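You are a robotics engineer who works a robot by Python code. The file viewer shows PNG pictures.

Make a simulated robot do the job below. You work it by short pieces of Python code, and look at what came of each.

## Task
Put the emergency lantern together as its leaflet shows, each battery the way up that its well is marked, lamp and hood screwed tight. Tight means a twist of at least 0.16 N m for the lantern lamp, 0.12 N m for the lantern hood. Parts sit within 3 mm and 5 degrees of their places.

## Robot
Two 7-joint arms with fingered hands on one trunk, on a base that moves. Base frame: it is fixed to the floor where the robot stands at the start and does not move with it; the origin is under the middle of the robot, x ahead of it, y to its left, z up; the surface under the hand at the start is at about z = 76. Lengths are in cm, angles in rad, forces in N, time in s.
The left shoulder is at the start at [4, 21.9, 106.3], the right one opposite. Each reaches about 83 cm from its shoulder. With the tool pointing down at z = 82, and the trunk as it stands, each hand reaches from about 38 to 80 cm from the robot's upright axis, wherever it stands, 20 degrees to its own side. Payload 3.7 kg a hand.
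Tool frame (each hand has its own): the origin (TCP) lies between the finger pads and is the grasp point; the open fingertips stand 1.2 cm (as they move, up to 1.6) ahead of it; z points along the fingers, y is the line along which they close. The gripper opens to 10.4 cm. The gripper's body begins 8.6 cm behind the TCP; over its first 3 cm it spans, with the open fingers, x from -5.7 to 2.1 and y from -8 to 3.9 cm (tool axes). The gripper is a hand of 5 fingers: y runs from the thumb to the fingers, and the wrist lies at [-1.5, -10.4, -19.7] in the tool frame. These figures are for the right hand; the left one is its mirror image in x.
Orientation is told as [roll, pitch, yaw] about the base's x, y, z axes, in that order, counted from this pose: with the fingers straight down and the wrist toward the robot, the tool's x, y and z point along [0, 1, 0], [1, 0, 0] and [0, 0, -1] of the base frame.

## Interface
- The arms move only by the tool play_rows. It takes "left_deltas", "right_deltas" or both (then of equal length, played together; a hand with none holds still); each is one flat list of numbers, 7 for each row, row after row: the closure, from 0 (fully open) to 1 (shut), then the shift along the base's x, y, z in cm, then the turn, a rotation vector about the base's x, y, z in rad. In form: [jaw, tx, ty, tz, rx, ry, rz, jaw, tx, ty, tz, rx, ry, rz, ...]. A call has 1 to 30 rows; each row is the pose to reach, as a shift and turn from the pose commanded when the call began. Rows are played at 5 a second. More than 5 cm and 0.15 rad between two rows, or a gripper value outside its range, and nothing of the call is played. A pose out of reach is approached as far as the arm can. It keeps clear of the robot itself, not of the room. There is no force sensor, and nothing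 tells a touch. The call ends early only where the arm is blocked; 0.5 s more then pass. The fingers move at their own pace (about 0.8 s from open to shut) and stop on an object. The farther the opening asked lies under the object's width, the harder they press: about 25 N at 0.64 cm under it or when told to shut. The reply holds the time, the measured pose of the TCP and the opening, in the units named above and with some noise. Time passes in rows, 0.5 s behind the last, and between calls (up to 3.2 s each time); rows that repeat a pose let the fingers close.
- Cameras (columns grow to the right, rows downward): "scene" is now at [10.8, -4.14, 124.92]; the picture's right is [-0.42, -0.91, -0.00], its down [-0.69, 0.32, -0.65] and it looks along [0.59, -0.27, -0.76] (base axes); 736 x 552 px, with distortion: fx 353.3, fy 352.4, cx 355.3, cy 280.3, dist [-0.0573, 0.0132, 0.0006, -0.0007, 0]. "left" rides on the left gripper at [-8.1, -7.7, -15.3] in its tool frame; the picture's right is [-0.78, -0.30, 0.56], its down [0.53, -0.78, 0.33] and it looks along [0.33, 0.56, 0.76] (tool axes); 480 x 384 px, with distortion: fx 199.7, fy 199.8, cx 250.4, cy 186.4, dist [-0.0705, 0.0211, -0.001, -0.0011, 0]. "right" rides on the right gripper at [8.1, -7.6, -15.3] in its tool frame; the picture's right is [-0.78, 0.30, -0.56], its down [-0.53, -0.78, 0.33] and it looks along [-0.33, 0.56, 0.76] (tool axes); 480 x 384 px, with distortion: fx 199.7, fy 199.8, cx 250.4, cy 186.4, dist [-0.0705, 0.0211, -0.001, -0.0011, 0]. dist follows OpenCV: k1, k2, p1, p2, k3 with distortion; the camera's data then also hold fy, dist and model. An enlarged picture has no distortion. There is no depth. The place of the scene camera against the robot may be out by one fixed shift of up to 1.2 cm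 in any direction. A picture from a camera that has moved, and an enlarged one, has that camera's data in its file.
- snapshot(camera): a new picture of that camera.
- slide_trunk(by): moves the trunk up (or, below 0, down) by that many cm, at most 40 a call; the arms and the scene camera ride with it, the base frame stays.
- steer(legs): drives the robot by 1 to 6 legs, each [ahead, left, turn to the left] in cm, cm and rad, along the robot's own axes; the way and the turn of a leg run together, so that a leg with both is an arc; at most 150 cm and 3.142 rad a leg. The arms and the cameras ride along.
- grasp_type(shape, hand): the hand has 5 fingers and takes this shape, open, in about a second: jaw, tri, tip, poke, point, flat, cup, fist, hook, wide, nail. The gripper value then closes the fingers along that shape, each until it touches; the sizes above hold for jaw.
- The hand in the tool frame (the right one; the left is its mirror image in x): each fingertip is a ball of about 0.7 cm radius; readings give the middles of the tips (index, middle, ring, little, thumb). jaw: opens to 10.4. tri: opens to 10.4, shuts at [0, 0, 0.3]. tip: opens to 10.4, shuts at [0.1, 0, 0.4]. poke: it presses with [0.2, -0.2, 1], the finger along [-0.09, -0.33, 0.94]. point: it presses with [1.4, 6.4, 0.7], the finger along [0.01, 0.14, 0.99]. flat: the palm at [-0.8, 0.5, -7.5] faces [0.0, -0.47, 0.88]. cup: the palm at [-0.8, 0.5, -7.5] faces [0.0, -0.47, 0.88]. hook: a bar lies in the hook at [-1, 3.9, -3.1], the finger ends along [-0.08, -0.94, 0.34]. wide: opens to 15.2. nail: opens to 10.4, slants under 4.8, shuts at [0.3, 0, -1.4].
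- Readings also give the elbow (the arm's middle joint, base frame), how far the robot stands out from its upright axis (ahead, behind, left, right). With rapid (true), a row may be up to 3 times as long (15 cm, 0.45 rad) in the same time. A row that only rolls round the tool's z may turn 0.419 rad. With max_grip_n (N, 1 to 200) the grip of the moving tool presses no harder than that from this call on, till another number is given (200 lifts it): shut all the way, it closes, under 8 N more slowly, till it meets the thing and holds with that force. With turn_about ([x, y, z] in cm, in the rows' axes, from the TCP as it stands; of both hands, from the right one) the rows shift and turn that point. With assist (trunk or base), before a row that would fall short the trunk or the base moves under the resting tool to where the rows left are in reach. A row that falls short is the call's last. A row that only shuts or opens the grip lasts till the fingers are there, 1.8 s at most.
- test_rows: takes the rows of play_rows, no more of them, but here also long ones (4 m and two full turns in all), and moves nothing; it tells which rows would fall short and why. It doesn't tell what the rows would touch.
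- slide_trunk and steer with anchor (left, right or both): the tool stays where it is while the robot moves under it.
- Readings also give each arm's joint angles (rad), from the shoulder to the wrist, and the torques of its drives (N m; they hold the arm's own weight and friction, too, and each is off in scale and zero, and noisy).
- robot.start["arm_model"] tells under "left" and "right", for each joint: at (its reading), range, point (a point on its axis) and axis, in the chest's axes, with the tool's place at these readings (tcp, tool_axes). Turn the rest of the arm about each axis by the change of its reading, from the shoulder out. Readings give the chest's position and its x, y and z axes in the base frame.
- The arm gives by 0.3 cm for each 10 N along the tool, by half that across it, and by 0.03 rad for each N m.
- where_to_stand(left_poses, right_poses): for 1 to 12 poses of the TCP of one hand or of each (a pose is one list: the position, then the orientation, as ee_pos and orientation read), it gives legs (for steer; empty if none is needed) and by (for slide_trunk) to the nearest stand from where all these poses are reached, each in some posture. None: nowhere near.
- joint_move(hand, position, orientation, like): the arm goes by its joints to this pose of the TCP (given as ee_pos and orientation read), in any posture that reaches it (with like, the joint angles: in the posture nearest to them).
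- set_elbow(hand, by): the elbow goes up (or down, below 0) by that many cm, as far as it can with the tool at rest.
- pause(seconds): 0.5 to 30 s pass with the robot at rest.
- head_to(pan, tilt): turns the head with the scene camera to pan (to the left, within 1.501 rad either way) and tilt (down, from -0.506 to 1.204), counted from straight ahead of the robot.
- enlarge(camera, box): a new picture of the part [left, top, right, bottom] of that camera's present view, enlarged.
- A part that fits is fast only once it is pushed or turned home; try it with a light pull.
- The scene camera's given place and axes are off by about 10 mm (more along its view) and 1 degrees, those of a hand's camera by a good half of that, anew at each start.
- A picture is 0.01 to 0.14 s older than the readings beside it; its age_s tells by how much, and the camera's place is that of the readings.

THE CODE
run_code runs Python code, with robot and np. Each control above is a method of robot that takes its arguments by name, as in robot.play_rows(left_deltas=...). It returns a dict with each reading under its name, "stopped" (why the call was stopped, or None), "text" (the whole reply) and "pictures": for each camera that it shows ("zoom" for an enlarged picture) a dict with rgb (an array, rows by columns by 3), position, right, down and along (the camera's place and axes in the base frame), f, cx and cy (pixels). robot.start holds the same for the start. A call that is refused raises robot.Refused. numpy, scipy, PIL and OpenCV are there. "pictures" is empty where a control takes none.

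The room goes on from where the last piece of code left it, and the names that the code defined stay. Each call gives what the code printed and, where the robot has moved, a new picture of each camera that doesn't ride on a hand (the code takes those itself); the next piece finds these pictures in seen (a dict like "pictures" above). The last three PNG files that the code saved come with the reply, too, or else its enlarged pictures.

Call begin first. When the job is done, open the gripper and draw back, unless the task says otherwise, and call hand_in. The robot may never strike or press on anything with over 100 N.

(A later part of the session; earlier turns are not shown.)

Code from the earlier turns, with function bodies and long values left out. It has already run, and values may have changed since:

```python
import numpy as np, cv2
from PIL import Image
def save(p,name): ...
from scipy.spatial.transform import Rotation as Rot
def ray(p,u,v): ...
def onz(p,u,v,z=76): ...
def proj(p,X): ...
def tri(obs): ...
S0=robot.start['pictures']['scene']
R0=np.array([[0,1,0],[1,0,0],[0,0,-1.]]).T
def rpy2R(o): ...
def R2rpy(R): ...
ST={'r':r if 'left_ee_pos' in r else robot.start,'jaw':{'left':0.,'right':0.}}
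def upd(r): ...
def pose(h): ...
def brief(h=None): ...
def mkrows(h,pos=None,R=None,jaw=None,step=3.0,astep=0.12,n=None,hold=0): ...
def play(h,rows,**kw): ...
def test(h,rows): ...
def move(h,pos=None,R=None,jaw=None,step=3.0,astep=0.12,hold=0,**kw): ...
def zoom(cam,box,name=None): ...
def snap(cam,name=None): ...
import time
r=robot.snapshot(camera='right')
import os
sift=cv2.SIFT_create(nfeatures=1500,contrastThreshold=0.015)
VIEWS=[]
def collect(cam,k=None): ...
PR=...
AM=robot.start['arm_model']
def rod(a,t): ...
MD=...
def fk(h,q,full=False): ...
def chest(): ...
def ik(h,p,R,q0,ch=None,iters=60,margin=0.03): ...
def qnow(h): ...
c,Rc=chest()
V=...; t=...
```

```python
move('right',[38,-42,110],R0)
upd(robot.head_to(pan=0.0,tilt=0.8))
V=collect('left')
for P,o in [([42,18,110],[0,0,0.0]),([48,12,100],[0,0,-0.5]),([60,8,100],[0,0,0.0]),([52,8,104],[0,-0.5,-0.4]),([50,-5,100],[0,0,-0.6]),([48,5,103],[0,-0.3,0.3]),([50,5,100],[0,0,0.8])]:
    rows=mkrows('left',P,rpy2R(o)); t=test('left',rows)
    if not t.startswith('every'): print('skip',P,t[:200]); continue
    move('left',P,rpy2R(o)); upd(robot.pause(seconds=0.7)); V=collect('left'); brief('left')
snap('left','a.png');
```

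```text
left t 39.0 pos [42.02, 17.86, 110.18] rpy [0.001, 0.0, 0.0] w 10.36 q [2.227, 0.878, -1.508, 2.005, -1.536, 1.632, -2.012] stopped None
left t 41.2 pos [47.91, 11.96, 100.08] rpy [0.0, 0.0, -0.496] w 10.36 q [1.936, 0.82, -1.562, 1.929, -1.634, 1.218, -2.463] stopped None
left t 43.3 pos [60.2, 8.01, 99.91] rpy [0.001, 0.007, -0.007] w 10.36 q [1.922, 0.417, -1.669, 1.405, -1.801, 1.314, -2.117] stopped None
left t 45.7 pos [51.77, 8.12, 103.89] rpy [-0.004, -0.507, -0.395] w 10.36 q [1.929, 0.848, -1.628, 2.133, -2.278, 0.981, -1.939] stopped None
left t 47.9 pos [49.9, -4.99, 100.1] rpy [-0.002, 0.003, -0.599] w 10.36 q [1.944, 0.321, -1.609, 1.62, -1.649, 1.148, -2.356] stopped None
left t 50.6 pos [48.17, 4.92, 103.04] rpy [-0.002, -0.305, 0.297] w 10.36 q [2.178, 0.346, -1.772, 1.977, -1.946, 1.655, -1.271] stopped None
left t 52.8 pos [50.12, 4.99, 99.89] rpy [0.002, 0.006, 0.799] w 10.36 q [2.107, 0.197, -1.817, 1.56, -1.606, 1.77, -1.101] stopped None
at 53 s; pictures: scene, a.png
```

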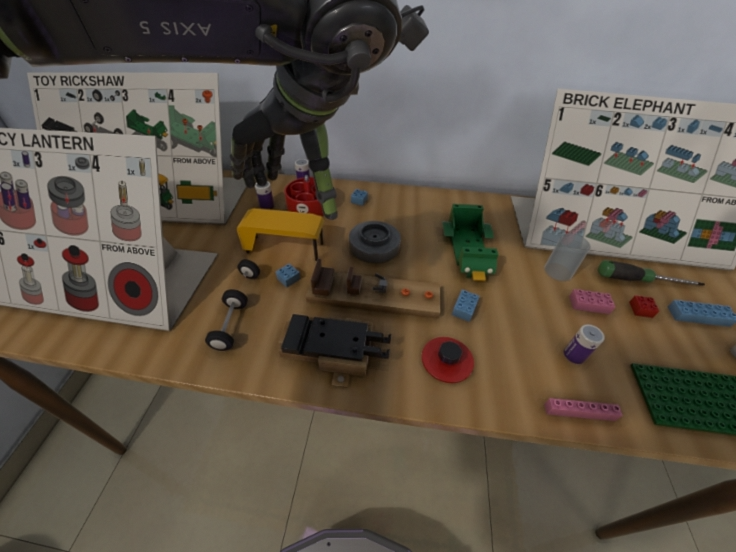

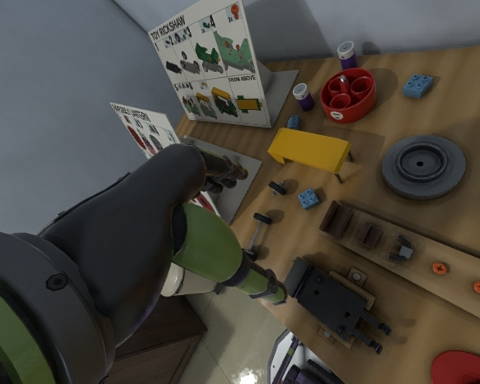

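```python
move('left',[42,15,114],R0);move('left',[36,36,116],R0)
for pan,tilt in [(0,0.8),(0.5,0.7),(-0.45,0.6),(-0.3,1.05)]:
    upd(robot.head_to(pan=pan,tilt=tilt)); upd(robot.pause(seconds=0.5)); collect('scene',3)
r=upd(robot.slide_trunk(by=12)); brief()
for pan,tilt in [(0.3,0.9),(-0.4,0.85)]:
    upd(robot.head_to(pan=pan,tilt=tilt)); upd(robot.pause(seconds=0.5)); collect('scene',3)
print(len(VIEWS),[len(v['xy']) for v in VIEWS]); snap('scene','a.png');
```

```text
left t 66.7 pos [36.01, 36.04, 127.8] rpy [0.0, -0.002, -0.003] w 10.36 q [2.447, 1.288, -1.497, 1.868, -1.419, 1.829, -2.545] stopped None
right t 66.7 pos [38.16, -41.94, 121.75] rpy [0.0, -0.001, 0.0] w 10.34 q [-0.307, 1.7, 1.042, 1.868, -1.473, 1.628, -2.731] stopped None
22 [2636, 2712, 2482, 2058, 3056, 1954, 3338, 2689, 2074, 1918, 1646, 1254, 2032, 1887, 1169, 1895, 6819, 4277, 5093, 4713, 5489, 5275]
at 71 s; pictures: scene, a.png
```

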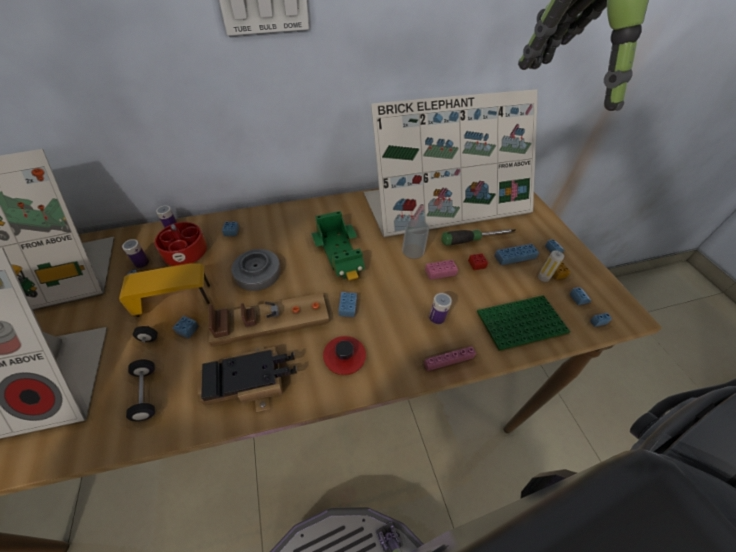

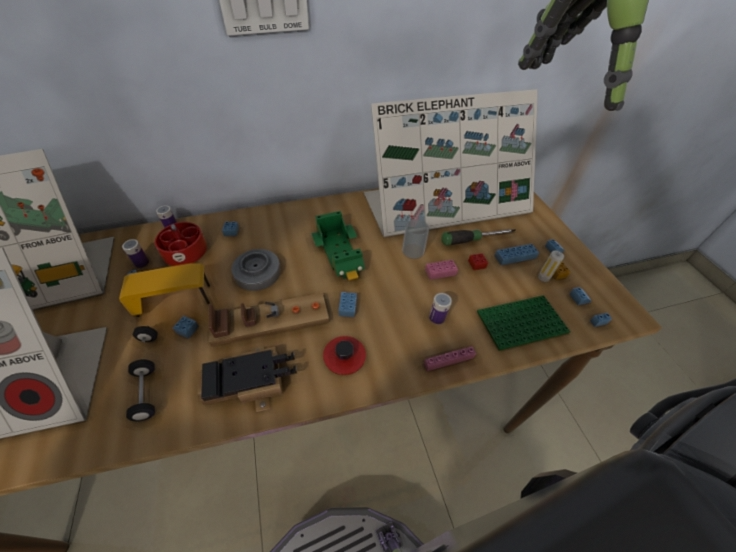

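```python
from scipy.optimize import least_squares
t=time.time()
def rootsift(d): return np.sqrt(d/(d.sum(1,keepdims=True)+1e-9)).astype(np.float32)
for V in VIEWS:
    V['rs']=rootsift(V['d']); b=np.c_[V['xy'],np.ones(len(V['xy']))]; V['b']=b/np.linalg.norm(b,axis=1,keepdims=True)
def epi(o1,d1,o2,d2):
    n=np.cross(d1,d2);nn=np.linalg.norm(n,axis=1)+1e-12;w=o2-o1
    dist=(w*n).sum(1)/nn
    t1=(np.cross(w,d2)*n).sum(1)/nn**2;t2=(np.cross(w,d1)*n).sum(1)/nn**2
    return dist,t1,t2
M=[]
for i in range(len(VIEWS)):
    for j in range(i+1,len(VIEWS)):
        A,B=VIEWS[i],VIEWS[j]
        if np.linalg.norm(A['pos']-B['pos'])<6: continue
        Sm=A['rs']@B['rs'].T
        k1=Sm.argmax(1); s1=Sm[np.arange(len(k1)),k1]; back=Sm.argmax(0)
        Sm[np.arange(len(k1)),k1]=-1; s2=Sm.max(1)
        ok=(np.sqrt(np.maximum(2-2*s1,0))<0.75*np.sqrt(2-2*s2))&(back[k1]==np.arange(len(k1)))
        ia=np.where(ok)[0];ib=k1[ia]
        if len(ia)==0: continue
        d1=A['b'][ia]@A['R'].T;d2=B['b'][ib]@B['R'].T
        dist,t1,t2=epi(A['pos'][None],d1,B['pos'][None],d2)
        X=A['pos']+d1*t1[:,None]
        g=(np.abs(dist)<3.5)&(t1>22)&(t2>22)&(t1<130)&(t2<130)&(X[:,2]>65)&(X[:,2]<110)&(X[:,0]>28)
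        for a,b in zip(ia[g],ib[g]): M.append((i,a,j,b))
M=np.array(M);print(len(M),time.time()-t)
from collections import Counter
print(Counter((VIEWS[i]['cam'],VIEWS[j]['cam']) for i,_,j,_ in M))
```

```text
18298 39.72124242782593
Counter({('scene', 'scene'): 5603, ('right', 'scene'): 4297, ('left', 'scene'): 2840, ('right', 'left'): 1867, ('right', 'right'): 1774, ('left', 'left'): 1226, ('scene', 'right'): 508, ('scene', 'left'): 183})
at 71 s; pictures: none, as the robot has not moved
```

```python
CI={'left':0,'right':1,'scene':2}
b1=np.array([VIEWS[i]['b'][a] for i,a,j,b in M]);b2=np.array([VIEWS[j]['b'][b] for i,a,j,b in M])
def vposes(x):
    Ps=[];Rs=[]
    for V in VIEWS:
        k=CI[V['cam']];R=V['R'];u,_,vt=np.linalg.svd(R);R=u@vt
        P=V['pos']+R@x[6*k+3:6*k+6]+(x[18:21] if k==2 else 0)
        Ps.append(P);Rs.append(R@Rot.from_rotvec(x[6*k:6*k+3]).as_matrix())
    return np.array(Ps),np.array(Rs)
def resid(x,sel,prior=True):
    Ps,Rs=vposes(x);I=M[sel,0];J=M[sel,2]
    d1=np.einsum('nij,nj->ni',Rs[I],b1[sel]);d2=np.einsum('nij,nj->ni',Rs[J],b2[sel])
    dist,t1,t2=epi(Ps[I],d1,Ps[J],d2)
    r=dist/np.sqrt(t1**2+t2**2)*1000
    return np.r_[r,x[18:21]*1.0] if prior else r
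x=np.zeros(21);sel=np.arange(len(M))
for fs in [8,3,1.2,0.7]:
    s=least_squares(resid,x,args=(sel,),loss='cauchy',f_scale=fs,x_scale=np.r_[np.tile([.01]*3+[1]*3,3),1,1,1],max_nfev=25);x=s.x
    r=resid(x,sel,False);print(fs,np.median(np.abs(r)),np.mean(np.abs(r)<2))
for k in CI: print(k,np.degrees(x[6*CI[k]:6*CI[k]+3]),x[6*CI[k]+3:6*CI[k]+6])
print(x[18:])
print([round(float(np.median(np.abs(r[(M[:,0]==i)|(M[:,2]==i)]))),2) for i in range(len(VIEWS))])
XC=x.copy()
```

```text
8 0.3585141528321736 0.8940867854410318
3 0.3527538562896798 0.8940321346595256
1.2 0.3478266135121891 0.8934856268444639
0.7 0.34426827317326575 0.8929391190294022
left [-0.16  0.46 -0.31] [-0.53 -0.11  0.52]
right [-0.57 -0.14 -0.2 ] [ 0.2  -0.14  0.14]
scene [-0.76  0.62  0.13] [1.5  0.97 0.94]
[ 0.44 -0.11 -0.34]
[0.43, 0.32, 0.56, 1.02, 0.4, 0.59, 0.32, 0.4, 0.38, 0.49, 0.53, 0.86, 0.47, 0.7, 0.82, 0.87, 0.21, 0.28, 0.23, 0.3, 0.2, 0.23]
at 71 s; pictures: none, as the robot has not moved
```

```python
def corr(p,cam):
    if p.get('corr'): return p
    k=CI[cam];x=XC;R=np.array([p['right'],p['down'],p['along']]).T;u,_,vt=np.linalg.svd(R);R=u@vt
    q=dict(p);q['position']=np.array(p['position'])+R@x[6*k+3:6*k+6]+(x[18:21] if k==2 else 0)
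    R=R@Rot.from_rotvec(x[6*k:6*k+3]).as_matrix();q['right'],q['down'],q['along']=R.T;q['corr']=True;q['cam']=cam
    return q
def zoom(cam,box,name=None):
    r=robot.enlarge(camera=cam,box=[float(b) for b in box]); p=corr(r['pictures']['zoom'],cam)
    if name: save(p,name)
    return p
def snap(cam,name=None):
    r=robot.snapshot(camera=cam); p=corr(r['pictures'][cam],cam)
    if name: save(p,name)
    return p
def zat(cam,X,size=10,name=None):
    p=snap(cam);W,H=(736,552) if cam=='scene' else (480,384)
    u,v=proj(p,X);dep=(np.array(X)-p['position'])@p['along']
    hh=max(size/2*p['f']/dep,H/14);ww=hh*W/H
    hh=min(hh,H/2);ww=min(ww,W/2)
    u=np.clip(u,ww,W-ww);v=np.clip(v,hh,H-hh)
    return zoom(cam,[u-ww,v-hh,u+ww,v+hh],name)
Ps,Rs=vposes(XC);I=M[:,0];J=M[:,2]
d1=np.einsum('nij,nj->ni',Rs[I],b1);d2=np.einsum('nij,nj->ni',Rs[J],b2)
dist,t1,t2=epi(Ps[I],d1,Ps[J],d2);X=Ps[I]+d1*t1[:,None]
ang=np.arccos((d1*d2).sum(1));g=(np.abs(r)<1)&(ang>0.25)
print(g.sum()); 
h,e=np.histogram(X[g,2],bins=np.arange(72,82,0.2));print(list(zip(e.round(1),h)))
# ortho map
def ortho(views,x0,x1,y0,y1,z,res=0.1):
    xs=np.arange(x1,x0,-res);ys=np.arange(y1,y0,-res);G=np.stack(np.meshgrid(xs,ys,indexing='ij'),-1).reshape(-1,2);G=np.c_[G,np.full(len(G),z)]
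    out=np.zeros((len(xs),len(ys),3),np.uint8)
    for p in views:
        Xc=G-p['position'];dep=Xc@p['along']
        u=(Xc@p['right']/dep*p['f']+p['cx']).reshape(len(xs),-1).astype(np.float32);v=(Xc@p['down']/dep*p['f']+p['cy']).reshape(len(xs),-1).astype(np.float32)
        im=np.asarray(p['rgb']).astype(np.uint8);ok=(u>=0)&(v>=0)&(u<im.shape[1]-1)&(v<im.shape[0]-1)
        out[ok]=cv2.remap(im,u,v,cv2.INTER_LINEAR)[ok]
    return out
for V in VIEWS: V['ims']=[corr(p,V['cam']) for p in V['ims']]
A=zat('scene',[44,-36,80],10,'a.png');B=zat('scene',[84,11,80],18,'b.png');C=zat('scene',[70,-4,78],14,'c.png')
```

```text
5208
[(np.float64(72.0), np.int64(0)), (np.float64(72.2), np.int64(0)), (np.float64(72.4), np.int64(0)), (np.float64(72.6), np.int64(0)), (np.float64(72.8), np.int64(0)), (np.float64(73.0), np.int64(0)), (np.float64(73.2), np.int64(0)), (np.float64(73.4), np.int64(0)), (np.float64(73.6), np.int64(0)), (np.float64(73.8), np.int64(0)), (np.float64(74.0), np.int64(0)), (np.float64(74.2), np.int64(0)), (np.float64(74.4), np.int64(0)), (np.float64(74.6), np.int64(0)), (np.float64(74.8), np.int64(0)), (np.float64(75.0), np.int64(1)), (np.float64(75.2), np.int64(0)), (np.float64(75.4), np.int64(5)), (np.float64(75.6), np.int64(7)), (np.float64(75.8), np.int64(26)), (np.float64(76.0), np.int64(40)), (np.float64(76.2), np.int64(28)), (np.float64(76.4), np.int64(27)), (np.float64(76.6), np.int64(26)), (np.float64(76.8), np.int64(38)), (np.float64(77.0), np.int64(21)), (np.float64(77.2), np.int64(28)), (np.float64(77.4), np.int64(39)), (np.float64(77.6), np.int64(53)), (np.float64(77.8), np.int64(36)), (np.float64(78.0), np.int64(40)), (np.float64(78.2), np.int64(73)), (np.float64(78.4), np.int64(68)), (np.float64(78.6), np.int64(32)), (np.float64(78.8), np.int64(21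)), (np.float64(79.0), np.int64(29)), (np.float64(79.2), np.int64(39)), (np.float64(79.4), np.int64(62)), (np.float64(79.6), np.int64(89)), (np.float64(79.8), np.int64(51)), (np.float64(80.0), np.int64(56)), (np.float64(80.2), np.int64(76)), (np.float64(80.4), np.int64(55)), (np.float64(80.6), np.int64(68)), (np.float64(80.8), np.int64(64)), (np.float64(81.0), np.int64(80)), (np.float64(81.2), np.int64(52)), (np.float64(81.4), np.int64(47)), (np.float64(81.6), np.int64(38))]
at 71 s; pictures: a.png, b.png, c.png
```

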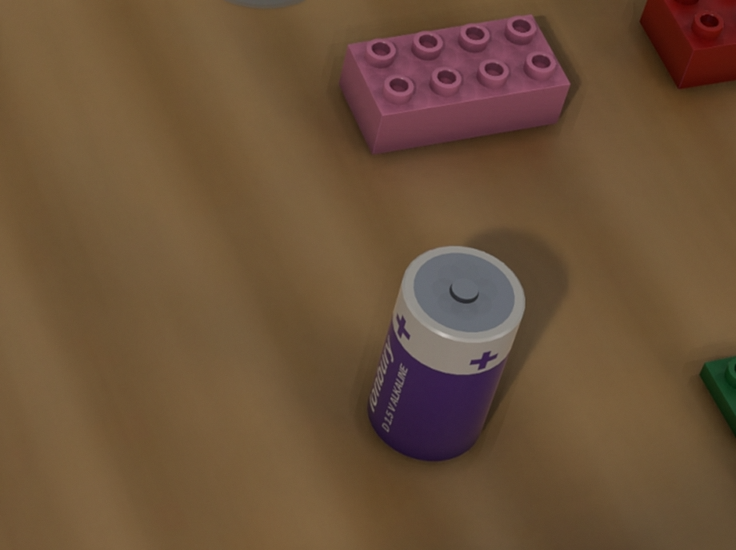

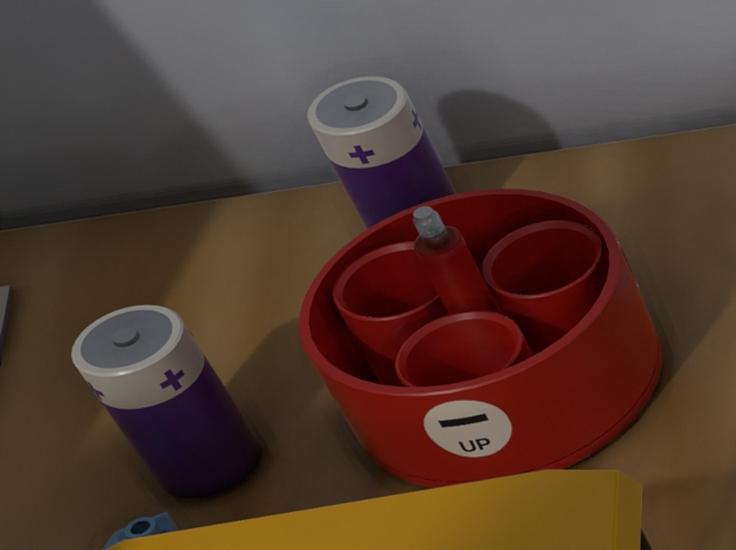

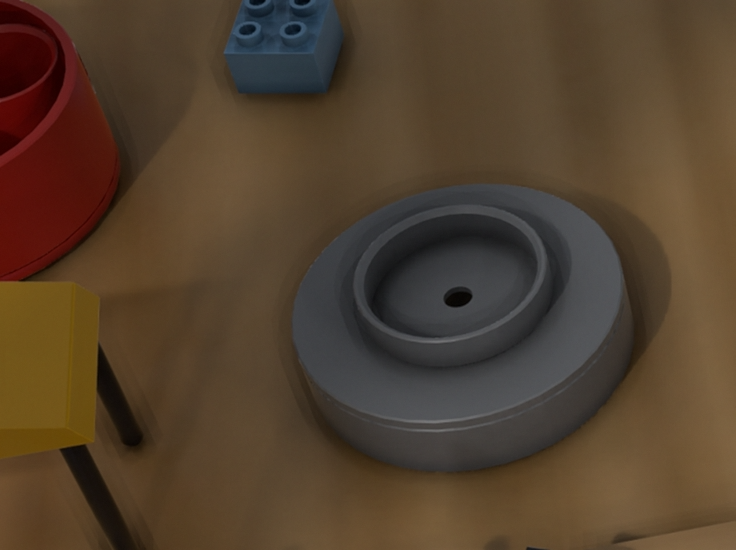

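```python
def circ3(p,pts,z):
    P=np.array([onz(p,u,v,z)[:2] for u,v in pts]);A=np.c_[2*P,np.ones(len(P))];s=np.linalg.lstsq(A,(P**2).sum(1),rcond=None)[0]
    r=np.sqrt(s[2]+s[0]**2+s[1]**2);return np.array([s[0],s[1],z,r,np.std(np.linalg.norm(P-s[:2],axis=1))])
def cpts(c,r,n=72,ax=None):
    a=np.linspace(0,2*np.pi,n,endpoint=False)
    if ax is None: e1,e2=np.array([1.,0,0]),np.array([0,1.,0])
    else:
        ax=np.array(ax,float);ax/=np.linalg.norm(ax);e1=np.cross(ax,[0.3,0.9,0.2]);e1/=np.linalg.norm(e1);e2=np.cross(ax,e1)
    return np.array(c[:3])+r*(np.cos(a)[:,None]*e1+np.sin(a)[:,None]*e2)
def draw(p,circs=(),pts=(),name=None,col=(0,255,0),gain=1.0):
    im=np.ascontiguousarray(np.clip(np.asarray(p['rgb'])*gain,0,255).astype(np.uint8))
    for c in circs:
        for u,v in proj(p,cpts(c[:3],c[3],60,c[4] if len(c)>4 and np.ndim(c[4]) else None)):
            if abs(u)<5000 and abs(v)<5000: cv2.circle(im,(int(round(u*16)),int(round(v*16))),12,col,-1,cv2.LINE_AA,4)
    for X in pts:
        u,v=proj(p,X); cv2.drawMarker(im,(int(round(u)),int(round(v))),(0,255,255),cv2.MARKER_CROSS,10,1)
    if name: Image.fromarray(im).save(name)
    return im
def tiles_with(X,cams=('left','right')):
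    out=[]
    for i,V in enumerate(VIEWS):
        if V['cam'] not in cams: continue
        for k,p in enumerate(V['ims']):
            if (np.array(X)-p['position'])@p['along']<5: continue
            u,v=proj(p,X);H,W=p['rgb'].shape[:2]
            if 30<u<W-30 and 30<v<H-30: out.append((i,k))
    return out
def sheet(ims,name,cols=3):
    h=max(i.shape[0] for i in ims);w=max(i.shape[1] for i in ims);rows=(len(ims)+cols-1)//cols
    S=np.zeros((rows*h,min(cols,len(ims))*w,3),np.uint8)
    for k,i in enumerate(ims): S[k//cols*h:k//cols*h+i.shape[0],k%cols*w:k%cols*w+i.shape[1]]=i
    Image.fromarray(S).save(name)
b3=onz(A,464,289,82.15);b1_=onz(B,125,335,82.15);b2_=onz(B,356,102,82.15);print(b3,b1_,b2_)
for z in [79.5,80,80.5,81]:
    print(circ3(B,[(301,325),(330,381),(400,396),(500,383),(600,318),(621,260),(590,207),(505,189),(400,212),(330,263)],z))
print('bottom',circ3(B,[(380,469),(430,487),(600,451),(645,410),(661,370)],76))
print('deck bottom',circ3(C,[(330,429),(380,461),(450,471),(550,444),(610,394),(633,335)],76))
for z in [78,78.5,79]:
    print(circ3(C,[(293,322),(320,385),(420,420),(530,399),(600,345),(624,280),(590,215),(500,184),(400,201),(320,262)],z))
L=tiles_with([85,11,80]);print(L)
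sheet([draw(VIEWS[i]['ims'][k],[[*b1_[:2],82,1.65],[*b1_[:2],76,1.65],[*b2_[:2],82,1.65],[*b2_[:2],76,1.65]],gain=1.4) for i,k in L[:9]],'a.png')
```

```text
[ 41.19 -37.04  82.15] [81.42 17.97 82.15] [91.26 10.25 82.15]
[82.87  8.32 79.5   5.34  0.06]
[82.22  8.2  80.    5.29  0.06]
[81.57  8.08 80.5   5.24  0.06]
[80.93  7.96 81.    5.2   0.06]
bottom [81.48  8.08 76.    5.2   0.05]
deck bottom [67.66 -6.31 76.    5.23  0.  ]
[67.95 -6.44 78.    5.19  0.04]
[67.45 -6.43 78.5   5.14  0.04]
[66.95 -6.42 79.    5.1   0.04]
[(2, 3), (3, 0), (4, 4), (9, 3), (10, 4), (11, 4), (12, 4), (13, 4), (14, 4), (15, 6)]
at 71 s; pictures: a.png
```

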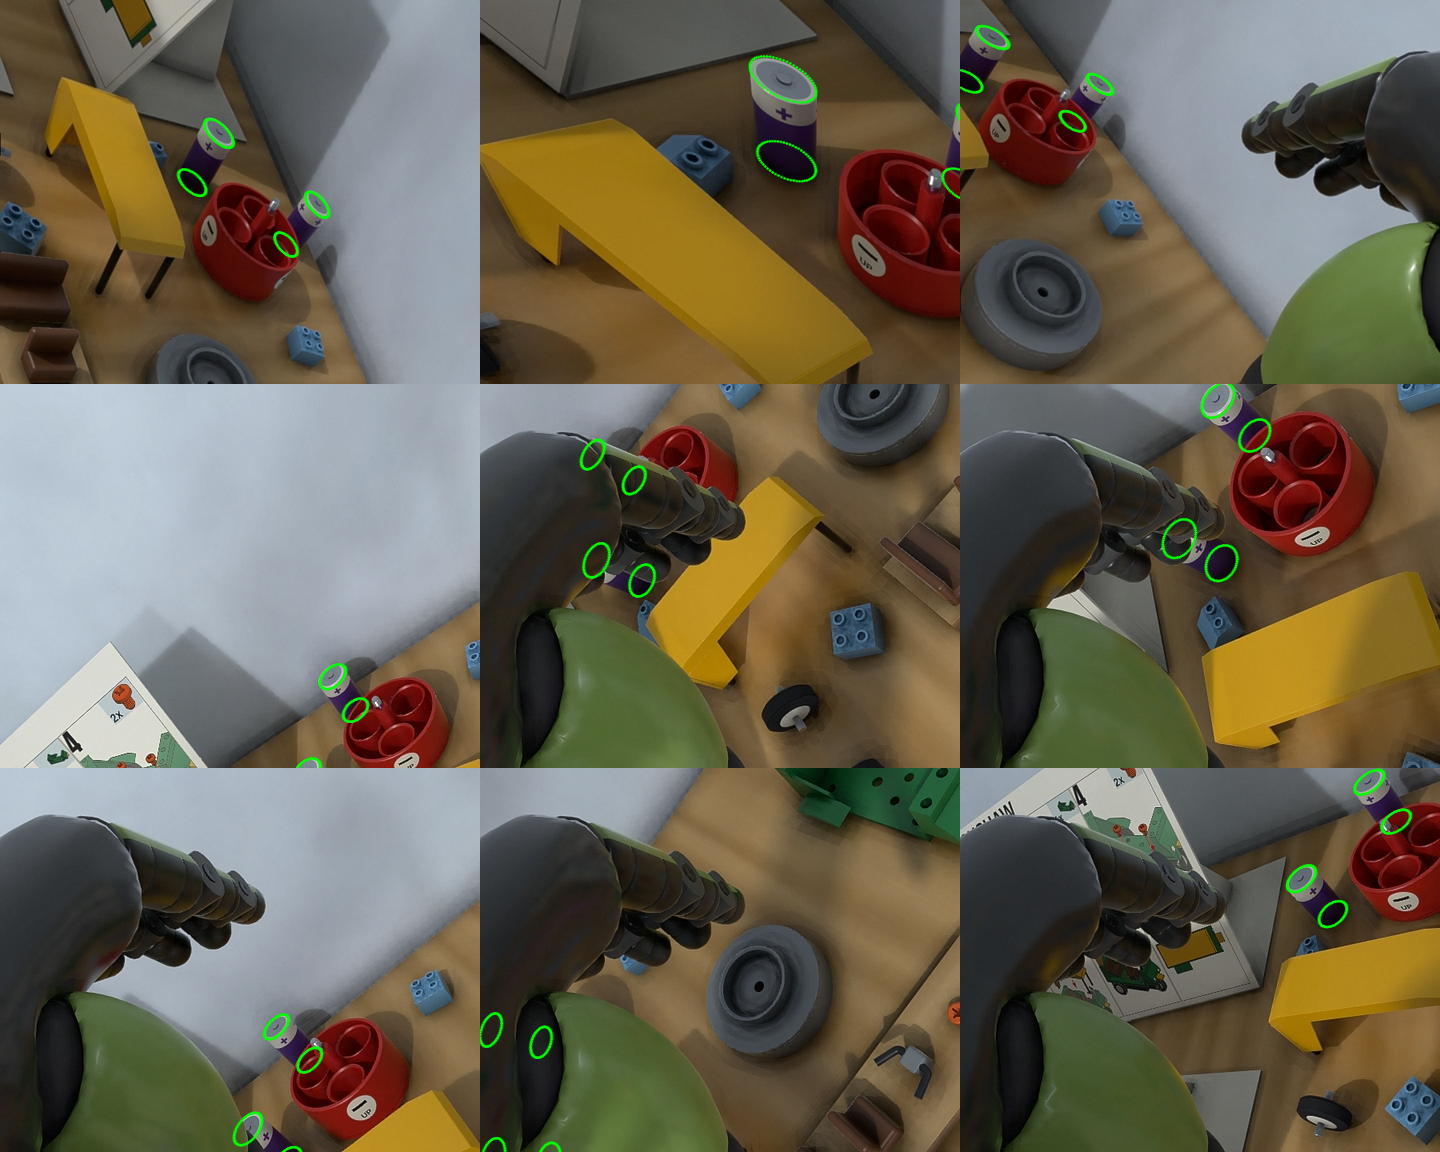

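```python
def onaxis(p,u,v,xy):
    o,d=ray(p,u,v);t=((np.array(xy)-o[:2])@d[:2])/(d[:2]@d[:2]);X=o+t*d;return X
bc=np.array([81.5,8.08])
print('stud top',onaxis(B,424,214,bc),'post top',onaxis(B,439,242,bc))
print('studw',np.linalg.norm(onaxis(B,413,222,bc)-onaxis(B,439,213,bc)),'postw',np.linalg.norm(onaxis(B,416,250,bc)-onaxis(B,462,234,bc)))
W1=[(396,365),(412,333),(455,313),(500,314),(524,338)];W2=[(483,268),(500,238),(545,221),(585,227),(601,250),(580,283),(530,298),(495,290)];W3=[(333,293),(350,262),(400,244),(350,315),(390,320),(425,308)]
for z in [79.5,80,80.5]:
    w=np.array([circ3(B,W,z) for W in (W1,W2,W3)]);print(w,w[:,:2].mean(0))
for z in [79,79.5,80]: print('collar',circ3(C,[(353,290),(375,330),(440,343),(510,324),(550,270),(530,220),(470,205),(400,222)],z))
print('hole',onaxis(C,458,297,[67.66,-6.35]))
H=zat('scene',[42,-16,78],10,'a.png');G=zat('scene',[61,-41,80],14,'b.png');Lp=zat('scene',[42,-65,80],13,'c.png')
```

```text
stud top [81.5  8.1 83.9] post top [81.5   8.08 82.67]
studw 0.8395422110207271 postw 1.5022276620477086
[[79.65  8.75 79.5   2.06  0.04]
 [83.43  5.63 79.5   2.04  0.06]
 [84.25 10.48 79.5   2.04  0.05]] [82.44  8.29]
[[79.03  8.62 80.    2.04  0.04]
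 [82.78  5.53 80.    2.02  0.06]
 [83.59 10.34 80.    2.02  0.05]] [81.8   8.17]
[[78.41  8.5  80.5   2.02  0.03]
 [82.13  5.44 80.5   2.    0.06]
 [82.93 10.2  80.5   2.    0.05]] [81.16  8.04]
collar [68.12 -6.43 79.    3.09  0.05]
collar [67.61 -6.42 79.5   3.06  0.05]
collar [67.1  -6.41 80.    3.04  0.05]
hole [67.66 -6.36 78.34]
at 71 s; pictures: a.png, b.png, c.png
```

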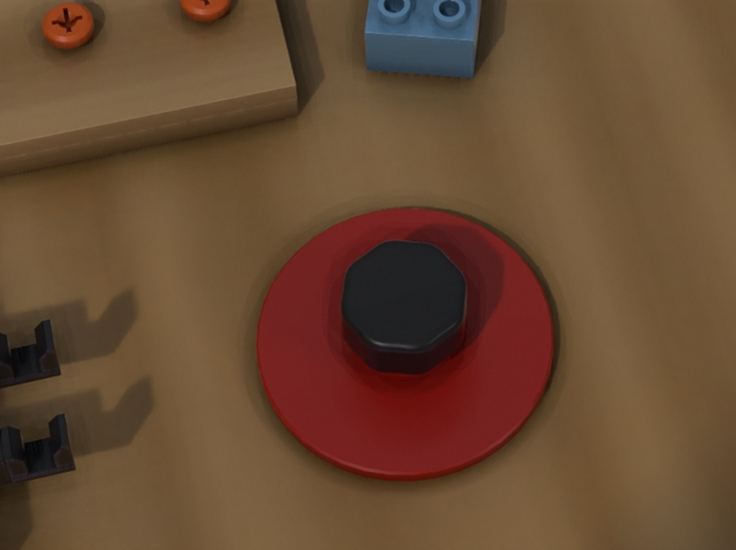

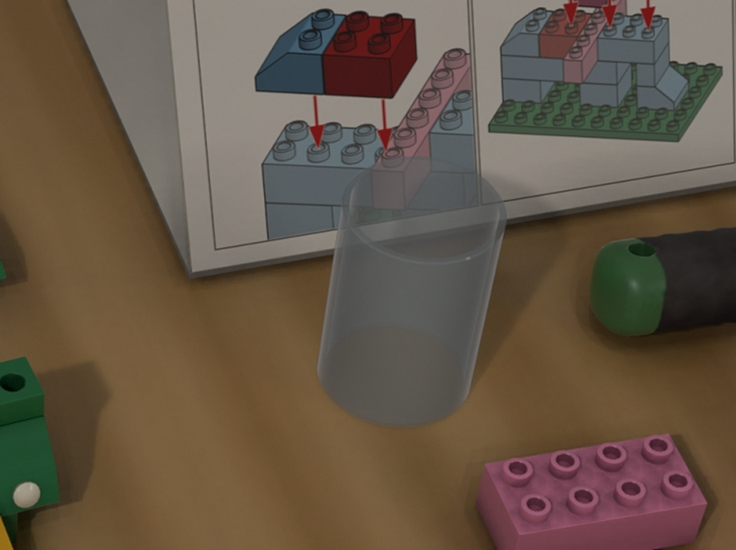

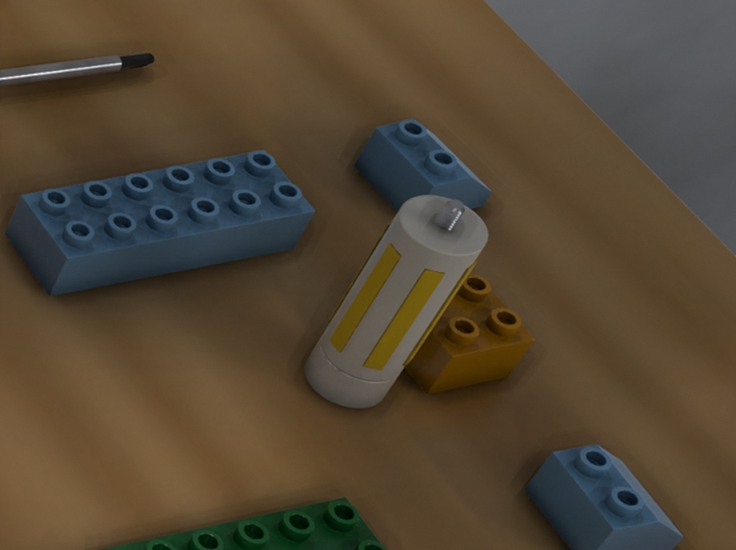

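```python
hd=circ3(H,[(257,340),(290,255),(400,209),(510,245),(554,340),(510,435),(410,477),(300,437)],76.3);print('hood',hd)
print('knob top',onaxis(H,404,291,hd[:2]), circ3(H,[(343,300),(353,263),(397,241),(440,248),(466,285),(458,323),(413,345),(368,338)],78.7))
gl=circ3(G,[(318,375),(335,407),(395,424),(445,412),(468,385),(370,327),(420,330)],76);print('glass',gl)
for z in [83,84,85]: print(circ3(G,[(342,205),(360,175),(420,158),(480,177),(506,215),(480,255),(430,263),(370,245)],z))
lp=circ3(Lp,[(305,368),(315,390),(350,408),(378,402)],76);print('lamp',lp)
for z in [83,84,85]: print(circ3(Lp,[(399,217),(410,199),(440,196),(475,212),(488,234),(470,254),(440,252),(410,237)],z))
print(onaxis(Lp,455,205,lp[:2]))
im=ortho(VIEWS[21]['ims'],28,100,-82,40,77,0.1)
for xx in range(30,101,10): cv2.line(im,(0,(100-xx)*10),(1220,(100-xx)*10),(255,255,255),1);cv2.putText(im,str(xx),(0,(100-xx)*10-2),0,0.5,(255,255,0))
for yy in range(-80,41,10): cv2.line(im,((40-yy)*10,0),((40-yy)*10,720),(255,255,255),1);cv2.putText(im,str(yy),((40-yy)*10+2,12),0,0.5,(255,255,0))
Image.fromarray(im).save('a.png')
```

```text
hood [ 40.75 -16.52  76.3    4.02   0.03]
knob top [ 40.74 -16.53  78.74] [ 40.72 -16.54  78.7    1.61   0.03]
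glass [ 59.95 -41.99  76.     2.51   0.09]
[ 60.33 -42.39  83.     2.61   0.04]
[ 59.38 -41.68  84.     2.56   0.03]
[ 58.43 -40.97  85.     2.51   0.03]
lamp [ 40.81 -65.31  76.     1.26   0.01]
[ 41.04 -65.76  83.     1.33   0.02]
[ 40.46 -64.6   84.     1.3    0.02]
[ 39.88 -63.44  85.     1.28   0.02]
[ 40.84 -65.3   84.24]
at 71 s; pictures: a.png
```

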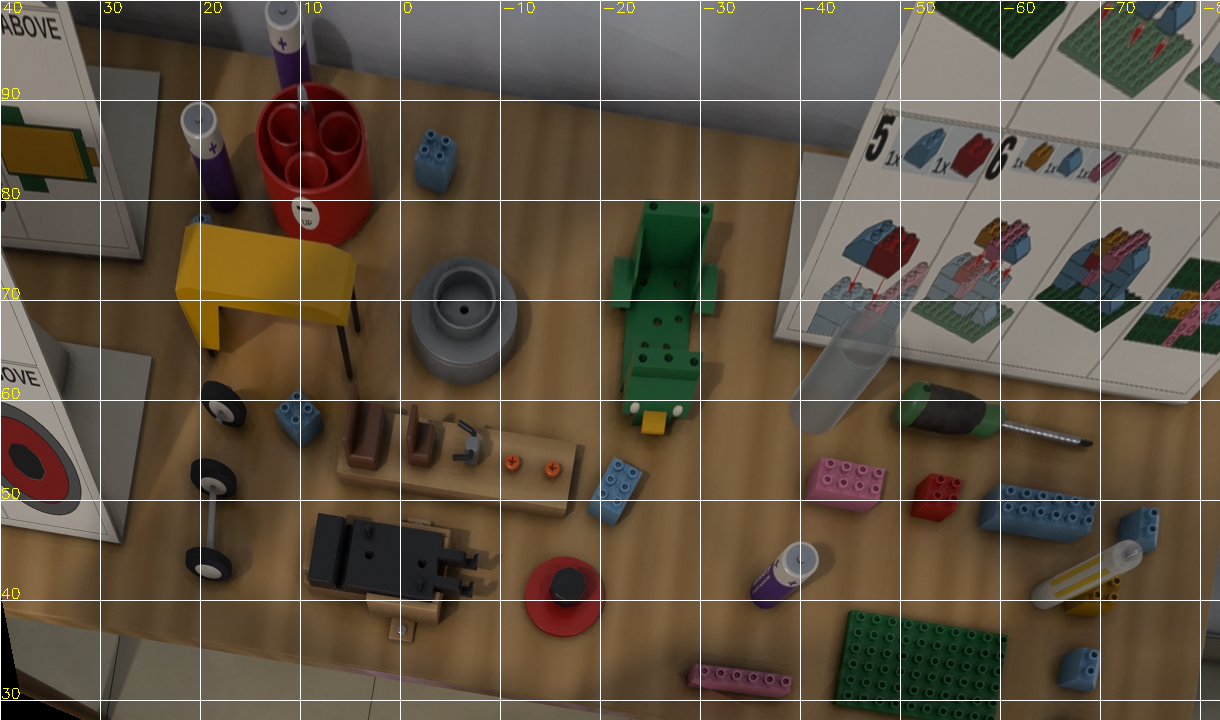

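```python
print(onz(B,0,231,76),onz(B,736,124,76))
for P,o in [([45,-35,105],[0,0.6,0]),([45,-35,105],[0,0.9,0]),([45,-35,105],[0.5,0.6,0]),([45,-30,105],[0.9,0.0,0]),([40,-25,105],[0.9,0.5,0]),([40,-25,105],[1.2,0.0,0.5])]:
    t=test('right',mkrows('right',P,rpy2R(o))); R=rpy2R(o); print(P,o,R@np.array([-0.33,0.56,0.76]),t[:160].replace('\n',' '))
for P,o in [([45,20,110],[0,0.6,0]),([45,20,110],[0,0.9,0]),([45,20,110],[-0.9,0.5,0]),([40,10,110],[-1.2,0.0,-0.8])]:
    t=test('left',mkrows('left',P,rpy2R(o))); R=rpy2R(o); print(P,o,R@np.array([0.33,0.56,0.76]),t[:160].replace('\n',' '))
r=robot.where_to_stand(left_poses=[[91.3,10.3,81,0,0,0]]);print(r['text'])
r=robot.where_to_stand(left_poses=[[91.3,10.3,81,0,-0.4,0]]);print(r['text'])
```

```text
[97.59 24.91 76.  ] [93.25 -1.67 76.  ]
[45, -35, 105] [0, 0.6, 0] [ 0.03 -0.33 -0.94] every row is in reach right fingertips at the last pose, as now bent (base frame): [[49.6, -34.4, 101.7], [49.7, -36.1, 101.5], [49.9, -37.8, 101.9], [50.8, -39
[45, -35, 105] [0, 0.9, 0] [-0.25 -0.33 -0.91] every row is in reach right fingertips at the last pose, as now bent (base frame): [[48.4, -34.4, 100.5], [48.4, -36.1, 100.3], [48.7, -37.8, 100.6], [50.0, -39
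[45, -35, 105] [0.5, 0.6, 0] [-0.    0.07 -1.  ] every row is in reach right fingertips at the last pose, as now bent (base frame): [[49.8, -34.3, 101.9], [49.4, -35.8, 101.1], [49.1, -37.5, 100.7], [49.5, -39
[45, -30, 105] [0.9, 0.0, 0] [ 0.56  0.39 -0.73] every row is in reach right fingertips at the last pose, as now bent (base frame): [[50.8, -29.4, 105.5], [50.9, -30.4, 104.1], [50.9, -31.7, 103.0], [50.7, -34
[40, -25, 105] [0.9, 0.5, 0] [ 0.14  0.39 -0.91] every row is in reach right fingertips at the last pose, as now bent (base frame): [[45.2, -24.4, 102.7], [44.7, -25.4, 101.4], [44.1, -26.7, 100.4], [44.0, -29
[40, -25, 105] [1.2, 0.0, 0.5] [ 0.21  0.79 -0.58] right hand would fall short: row 8, 9, 10, 11 (row 8: joint 1, 7 at its end (1 is at the shoulder); short by 1.1 cm and 0.07 rad; another posture of the arm rea
[45, 20, 110] [0, 0.6, 0] [ 0.03  0.33 -0.94] every row is in reach left fingertips at the last pose, as now bent (base frame): [[49.5, 19.4, 106.5], [49.5, 21.1, 106.4], [49.8, 22.8, 106.7], [50.6, 24.3, 1
[45, 20, 110] [0, 0.9, 0] [-0.25  0.33 -0.91] every row is in reach left fingertips at the last pose, as now bent (base frame): [[48.2, 19.3, 105.3], [48.2, 21.0, 105.2], [48.5, 22.8, 105.4], [49.8, 24.3, 1
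[45, 20, 110] [-0.9, 0.5, 0] [ 0.14 -0.39 -0.91] every row is in reach left fingertips at the last pose, as now bent (base frame): [[50.1, 19.3, 107.5], [49.5, 20.3, 106.3], [49.0, 21.7, 105.3], [48.8, 24.1, 1
[40, 10, 110] [-1.2, 0.0, -0.8] [-0.03 -0.81 -0.58] every row is in reach left fingertips at the last pose, as now bent (base frame): [[43.5, 5.4, 110.5], [44.0, 5.7, 108.9], [44.7, 6.3, 107.4], [46.2, 8.1, 106.7
legs: [[30.0, 0.0, 0.0]]
by: -10.0
legs: [[30.0, 0.0, 0.0]]
by: 0.0
at 71 s; pictures: scene
```

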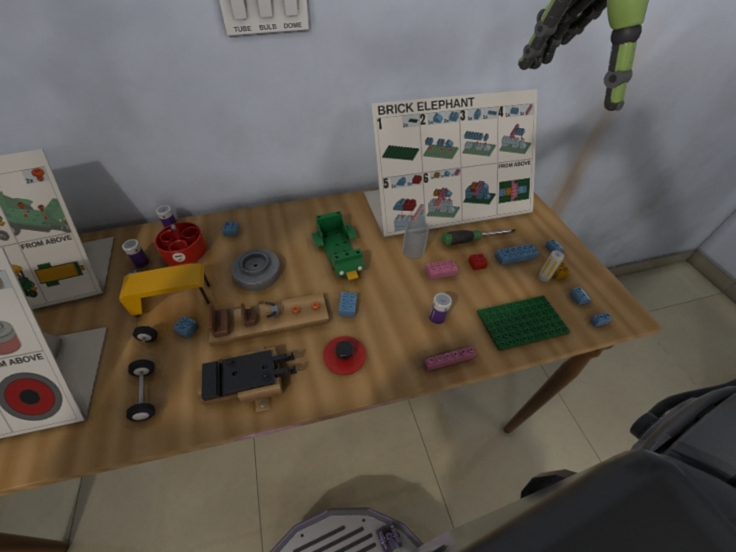

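```python
P,o=[45,-30,105],[0.7,0.9,0]
print(test('right',mkrows('right',P,rpy2R(o)))[:200])
move('right',P,rpy2R(o));brief('right');p=snap('right');Image.fromarray(np.clip(p['rgb']*1.5,0,255).astype(np.uint8)).resize((960,768)).save('a.png');Pr=p
upd(robot.head_to(pan=0,tilt=1.2))
```

```text
every row is in reach
right fingertips at the last pose, as now bent (base frame): [[48.7, -29.4, 100.7], [47.9, -30.6, 99.9], [47.3, -32.2, 99.4], [47.5, -34.5, 99.9], [41.2, -29.9, 109.7]]
right t 73.1 pos [45.13, -29.91, 105.26] rpy [0.707, 0.902, 0.005] w 10.34 q [-1.011, 2.169, 0.794, 1.311, -0.628, 1.414, -2.56] stopped None
at 74 s; pictures: scene, a.png
```

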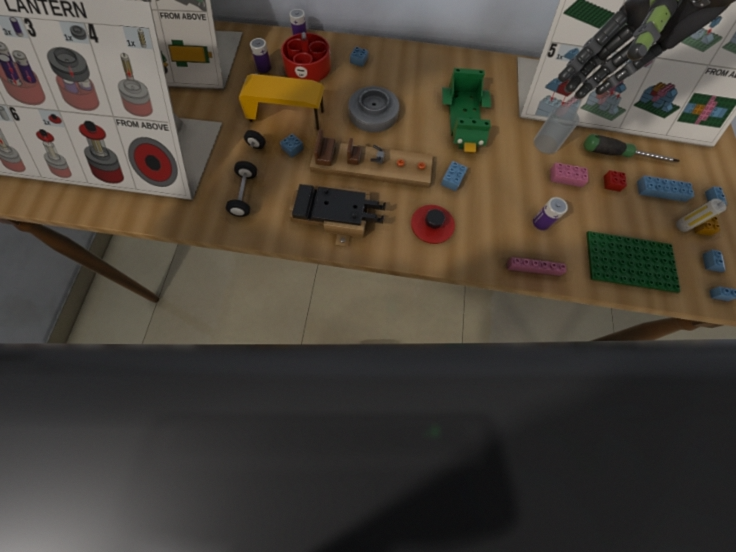

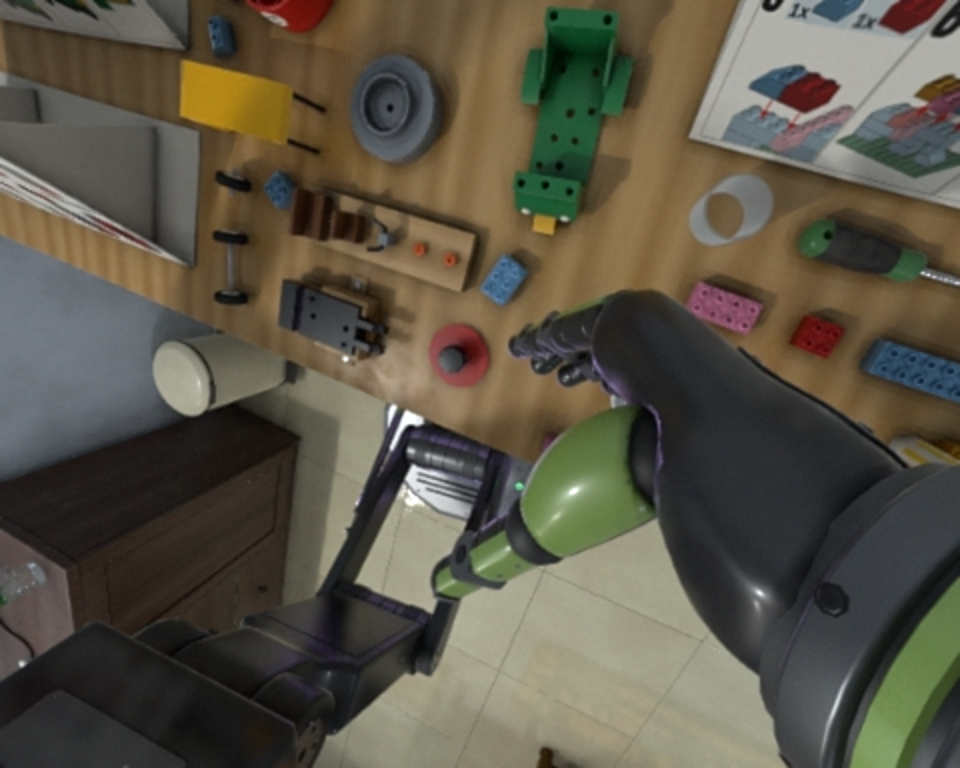

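```python
print('dresser',onz(Pr,149,220,0),onz(Pr,140,300,0),'bin',onz(Pr,145,185,0))
move('right',[45,-22,105],rpy2R([0,0,0.0]))
upd(robot.head_to(pan=-0.5,tilt=0.7))
FT={}
for sh in ['jaw','tri','tip','wide']:
    upd(robot.grasp_type(shape=sh,hand='right')); ST['jaw']['right']=0
    for j in [0,0.35,0.6,0.7,0.85,1.0]:
        r=play('right',[[j,0,0,0,0,0,0]]*2); FT[sh,j]=r['right_fingertips']; print(sh,j,r['right_gripper_width'],r['right_fingertips'])
        if j==0.7 and sh!='wide': FT[sh]=zat('scene',[45,-22,108],22)
    play('right',[[0,0,0,0,0,0,0]]*2)
sheet([np.clip(FT[s]['rgb']*1.4,0,255).astype(np.uint8) for s in ['jaw','tri','tip']],'a.png',2)
```

```text
dresser [-31.57  81.14   0.  ] [-127.99   97.65    0.  ] bin [-1.23 84.01  0.  ]
jaw 0 10.34 [[0.6, 5.89, 0.2], [-1.11, 5.83, 0.4], [-2.88, 5.97, 0.03], [-4.17, 5.68, -1.91], [0.0, -5.91, 0.25]]
jaw 0.35 7.01 [[0.65, 4.03, 0.42], [-1.05, 4.04, 0.46], [-2.72, 4.18, 0.04], [-4.2, 4.38, -1.28], [-0.12, -4.12, 0.29]]
jaw 0.6 4.06 [[0.65, 2.83, 0.45], [-1.12, 2.79, 0.36], [-2.65, 2.9, -0.04], [-4.31, 3.01, -1.21], [0.01, -2.87, 0.34]]
jaw 0.7 3.09 [[0.6, 2.19, 0.44], [-1.23, 2.27, 0.3], [-2.67, 2.34, 0.03], [-4.38, 2.53, -1.17], [0.0, -2.31, 0.18]]
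jaw 0.85 1.51 [[0.59, 1.53, 0.4], [-1.17, 1.54, 0.4], [-2.71, 1.56, 0.03], [-4.36, 1.66, -1.18], [0.02, -1.46, 0.22]]
jaw 1.0 0.02 [[0.59, 0.47, 0.41], [-1.02, 0.32, 0.35], [-2.72, 0.41, 0.07], [-4.16, 0.62, -1.2], [-0.09, -0.07, 0.13]]
tri 0 10.12 [[0.84, 5.82, 0.22], [-0.92, 5.86, 0.38], [-2.51, -0.78, -5.53], [-3.58, -0.89, -6.26], [-0.02, -6.03, 0.12]]
tri 0.35 6.63 [[0.91, 4.07, 0.34], [-0.88, 4.14, 0.4], [-2.51, -0.65, -5.6], [-3.62, -0.78, -6.23], [-0.05, -4.17, 0.25]]
tri 0.6 4.12 [[0.83, 2.65, 0.43], [-0.89, 2.77, 0.4], [-2.51, -0.68, -5.44], [-3.69, -0.82, -6.16], [-0.03, -2.88, 0.25]]
tri 0.7 3.13 [[0.92, 2.16, 0.41], [-0.87, 2.27, 0.46], [-2.51, -0.68, -5.44], [-3.57, -0.83, -6.21], [-0.01, -2.23, 0.34]]
tri 0.85 1.25 [[0.83, 1.41, 0.35], [-0.9, 1.52, 0.4], [-2.51, -0.68, -5.44], [-3.59, -0.84, -6.14], [0.06, -1.42, 0.32]]
tri 1.0 0.0 [[0.95, -0.02, 0.29], [-0.99, -0.13, 0.0], [-2.57, -0.75, -5.93], [-3.57, -0.84, -6.58], [0.14, 0.71, -0.09]]
tip 0 10.38 [[0.04, 5.78, 0.24], [-0.89, -0.42, -4.73], [-2.5, -0.79, -5.48], [-3.68, -0.81, -6.15], [-0.02, -5.99, 0.26]]
tip 0.35 6.72 [[0.04, 4.16, 0.39], [-0.89, -0.42, -4.73], [-2.34, -0.76, -5.51], [-3.59, -0.78, -6.22], [-0.03, -4.11, 0.3]]
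tip 0.6 4.21 [[-0.01, 2.72, 0.43], [-0.9, -0.28, -4.73], [-2.52, -0.72, -5.56], [-3.7, -0.85, -6.06], [-0.04, -3.01, 0.33]]
tip 0.7 2.81 [[0.05, 2.15, 0.34], [-0.9, -0.28, -4.73], [-2.52, -0.72, -5.56], [-3.62, -0.92, -6.09], [0.03, -2.32, 0.29]]
tip 0.85 1.71 [[0.1, 1.51, 0.36], [-0.89, -0.38, -4.69], [-2.49, -0.66, -5.55], [-3.7, -0.88, -6.04], [-0.05, -1.68, 0.26]]
tip 1.0 0.0 [[0.22, 0.2, 0.41], [-0.85, -0.26, -5.16], [-2.48, -0.74, -5.93], [-3.69, -0.77, -6.55], [-0.47, -0.28, 0.17]]
wide 0 15.2 [[0.6, 8.19, -1.5], [-1.06, 8.31, -1.34], [-2.82, 8.38, -1.72], [-4.46, 7.58, -3.6], [0.02, -8.4, -1.59]]
wide 0.35 9.69 [[0.65, 5.19, 0.49], [-1.08, 5.58, 0.35], [-2.83, 5.71, 0.0], [-4.31, 5.49, -1.82], [0.0, -5.66, 0.18]]
wide 0.6 6.11 [[0.64, 3.82, 0.39], [-1.13, 3.85, 0.43], [-2.72, 3.81, 0.0], [-4.18, 3.98, -1.17], [0.02, -3.71, 0.31]]
wide 0.7 4.68 [[0.6, 3.06, 0.42], [-1.07, 3.03, 0.23], [-2.66, 3.15, -0.02], [-4.18, 3.31, -1.18], [-0.01, -3.06, 0.32]]
wide 0.85 2.11 [[0.57, 1.76, 0.36], [-1.08, 1.81, 0.32], [-2.67, 1.93, 0.13], [-4.33, 2.12, -1.21], [-0.04, -1.79, 0.35]]
wide 1.0 0.0 [[0.59, 0.5, 0.47], [-1.06, 0.26, 0.34], [-2.68, 0.32, -0.03], [-4.25, 0.58, -1.24], [-0.07, 0.03, 0.13]]
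at 123 s; pictures: scene, a.png
```

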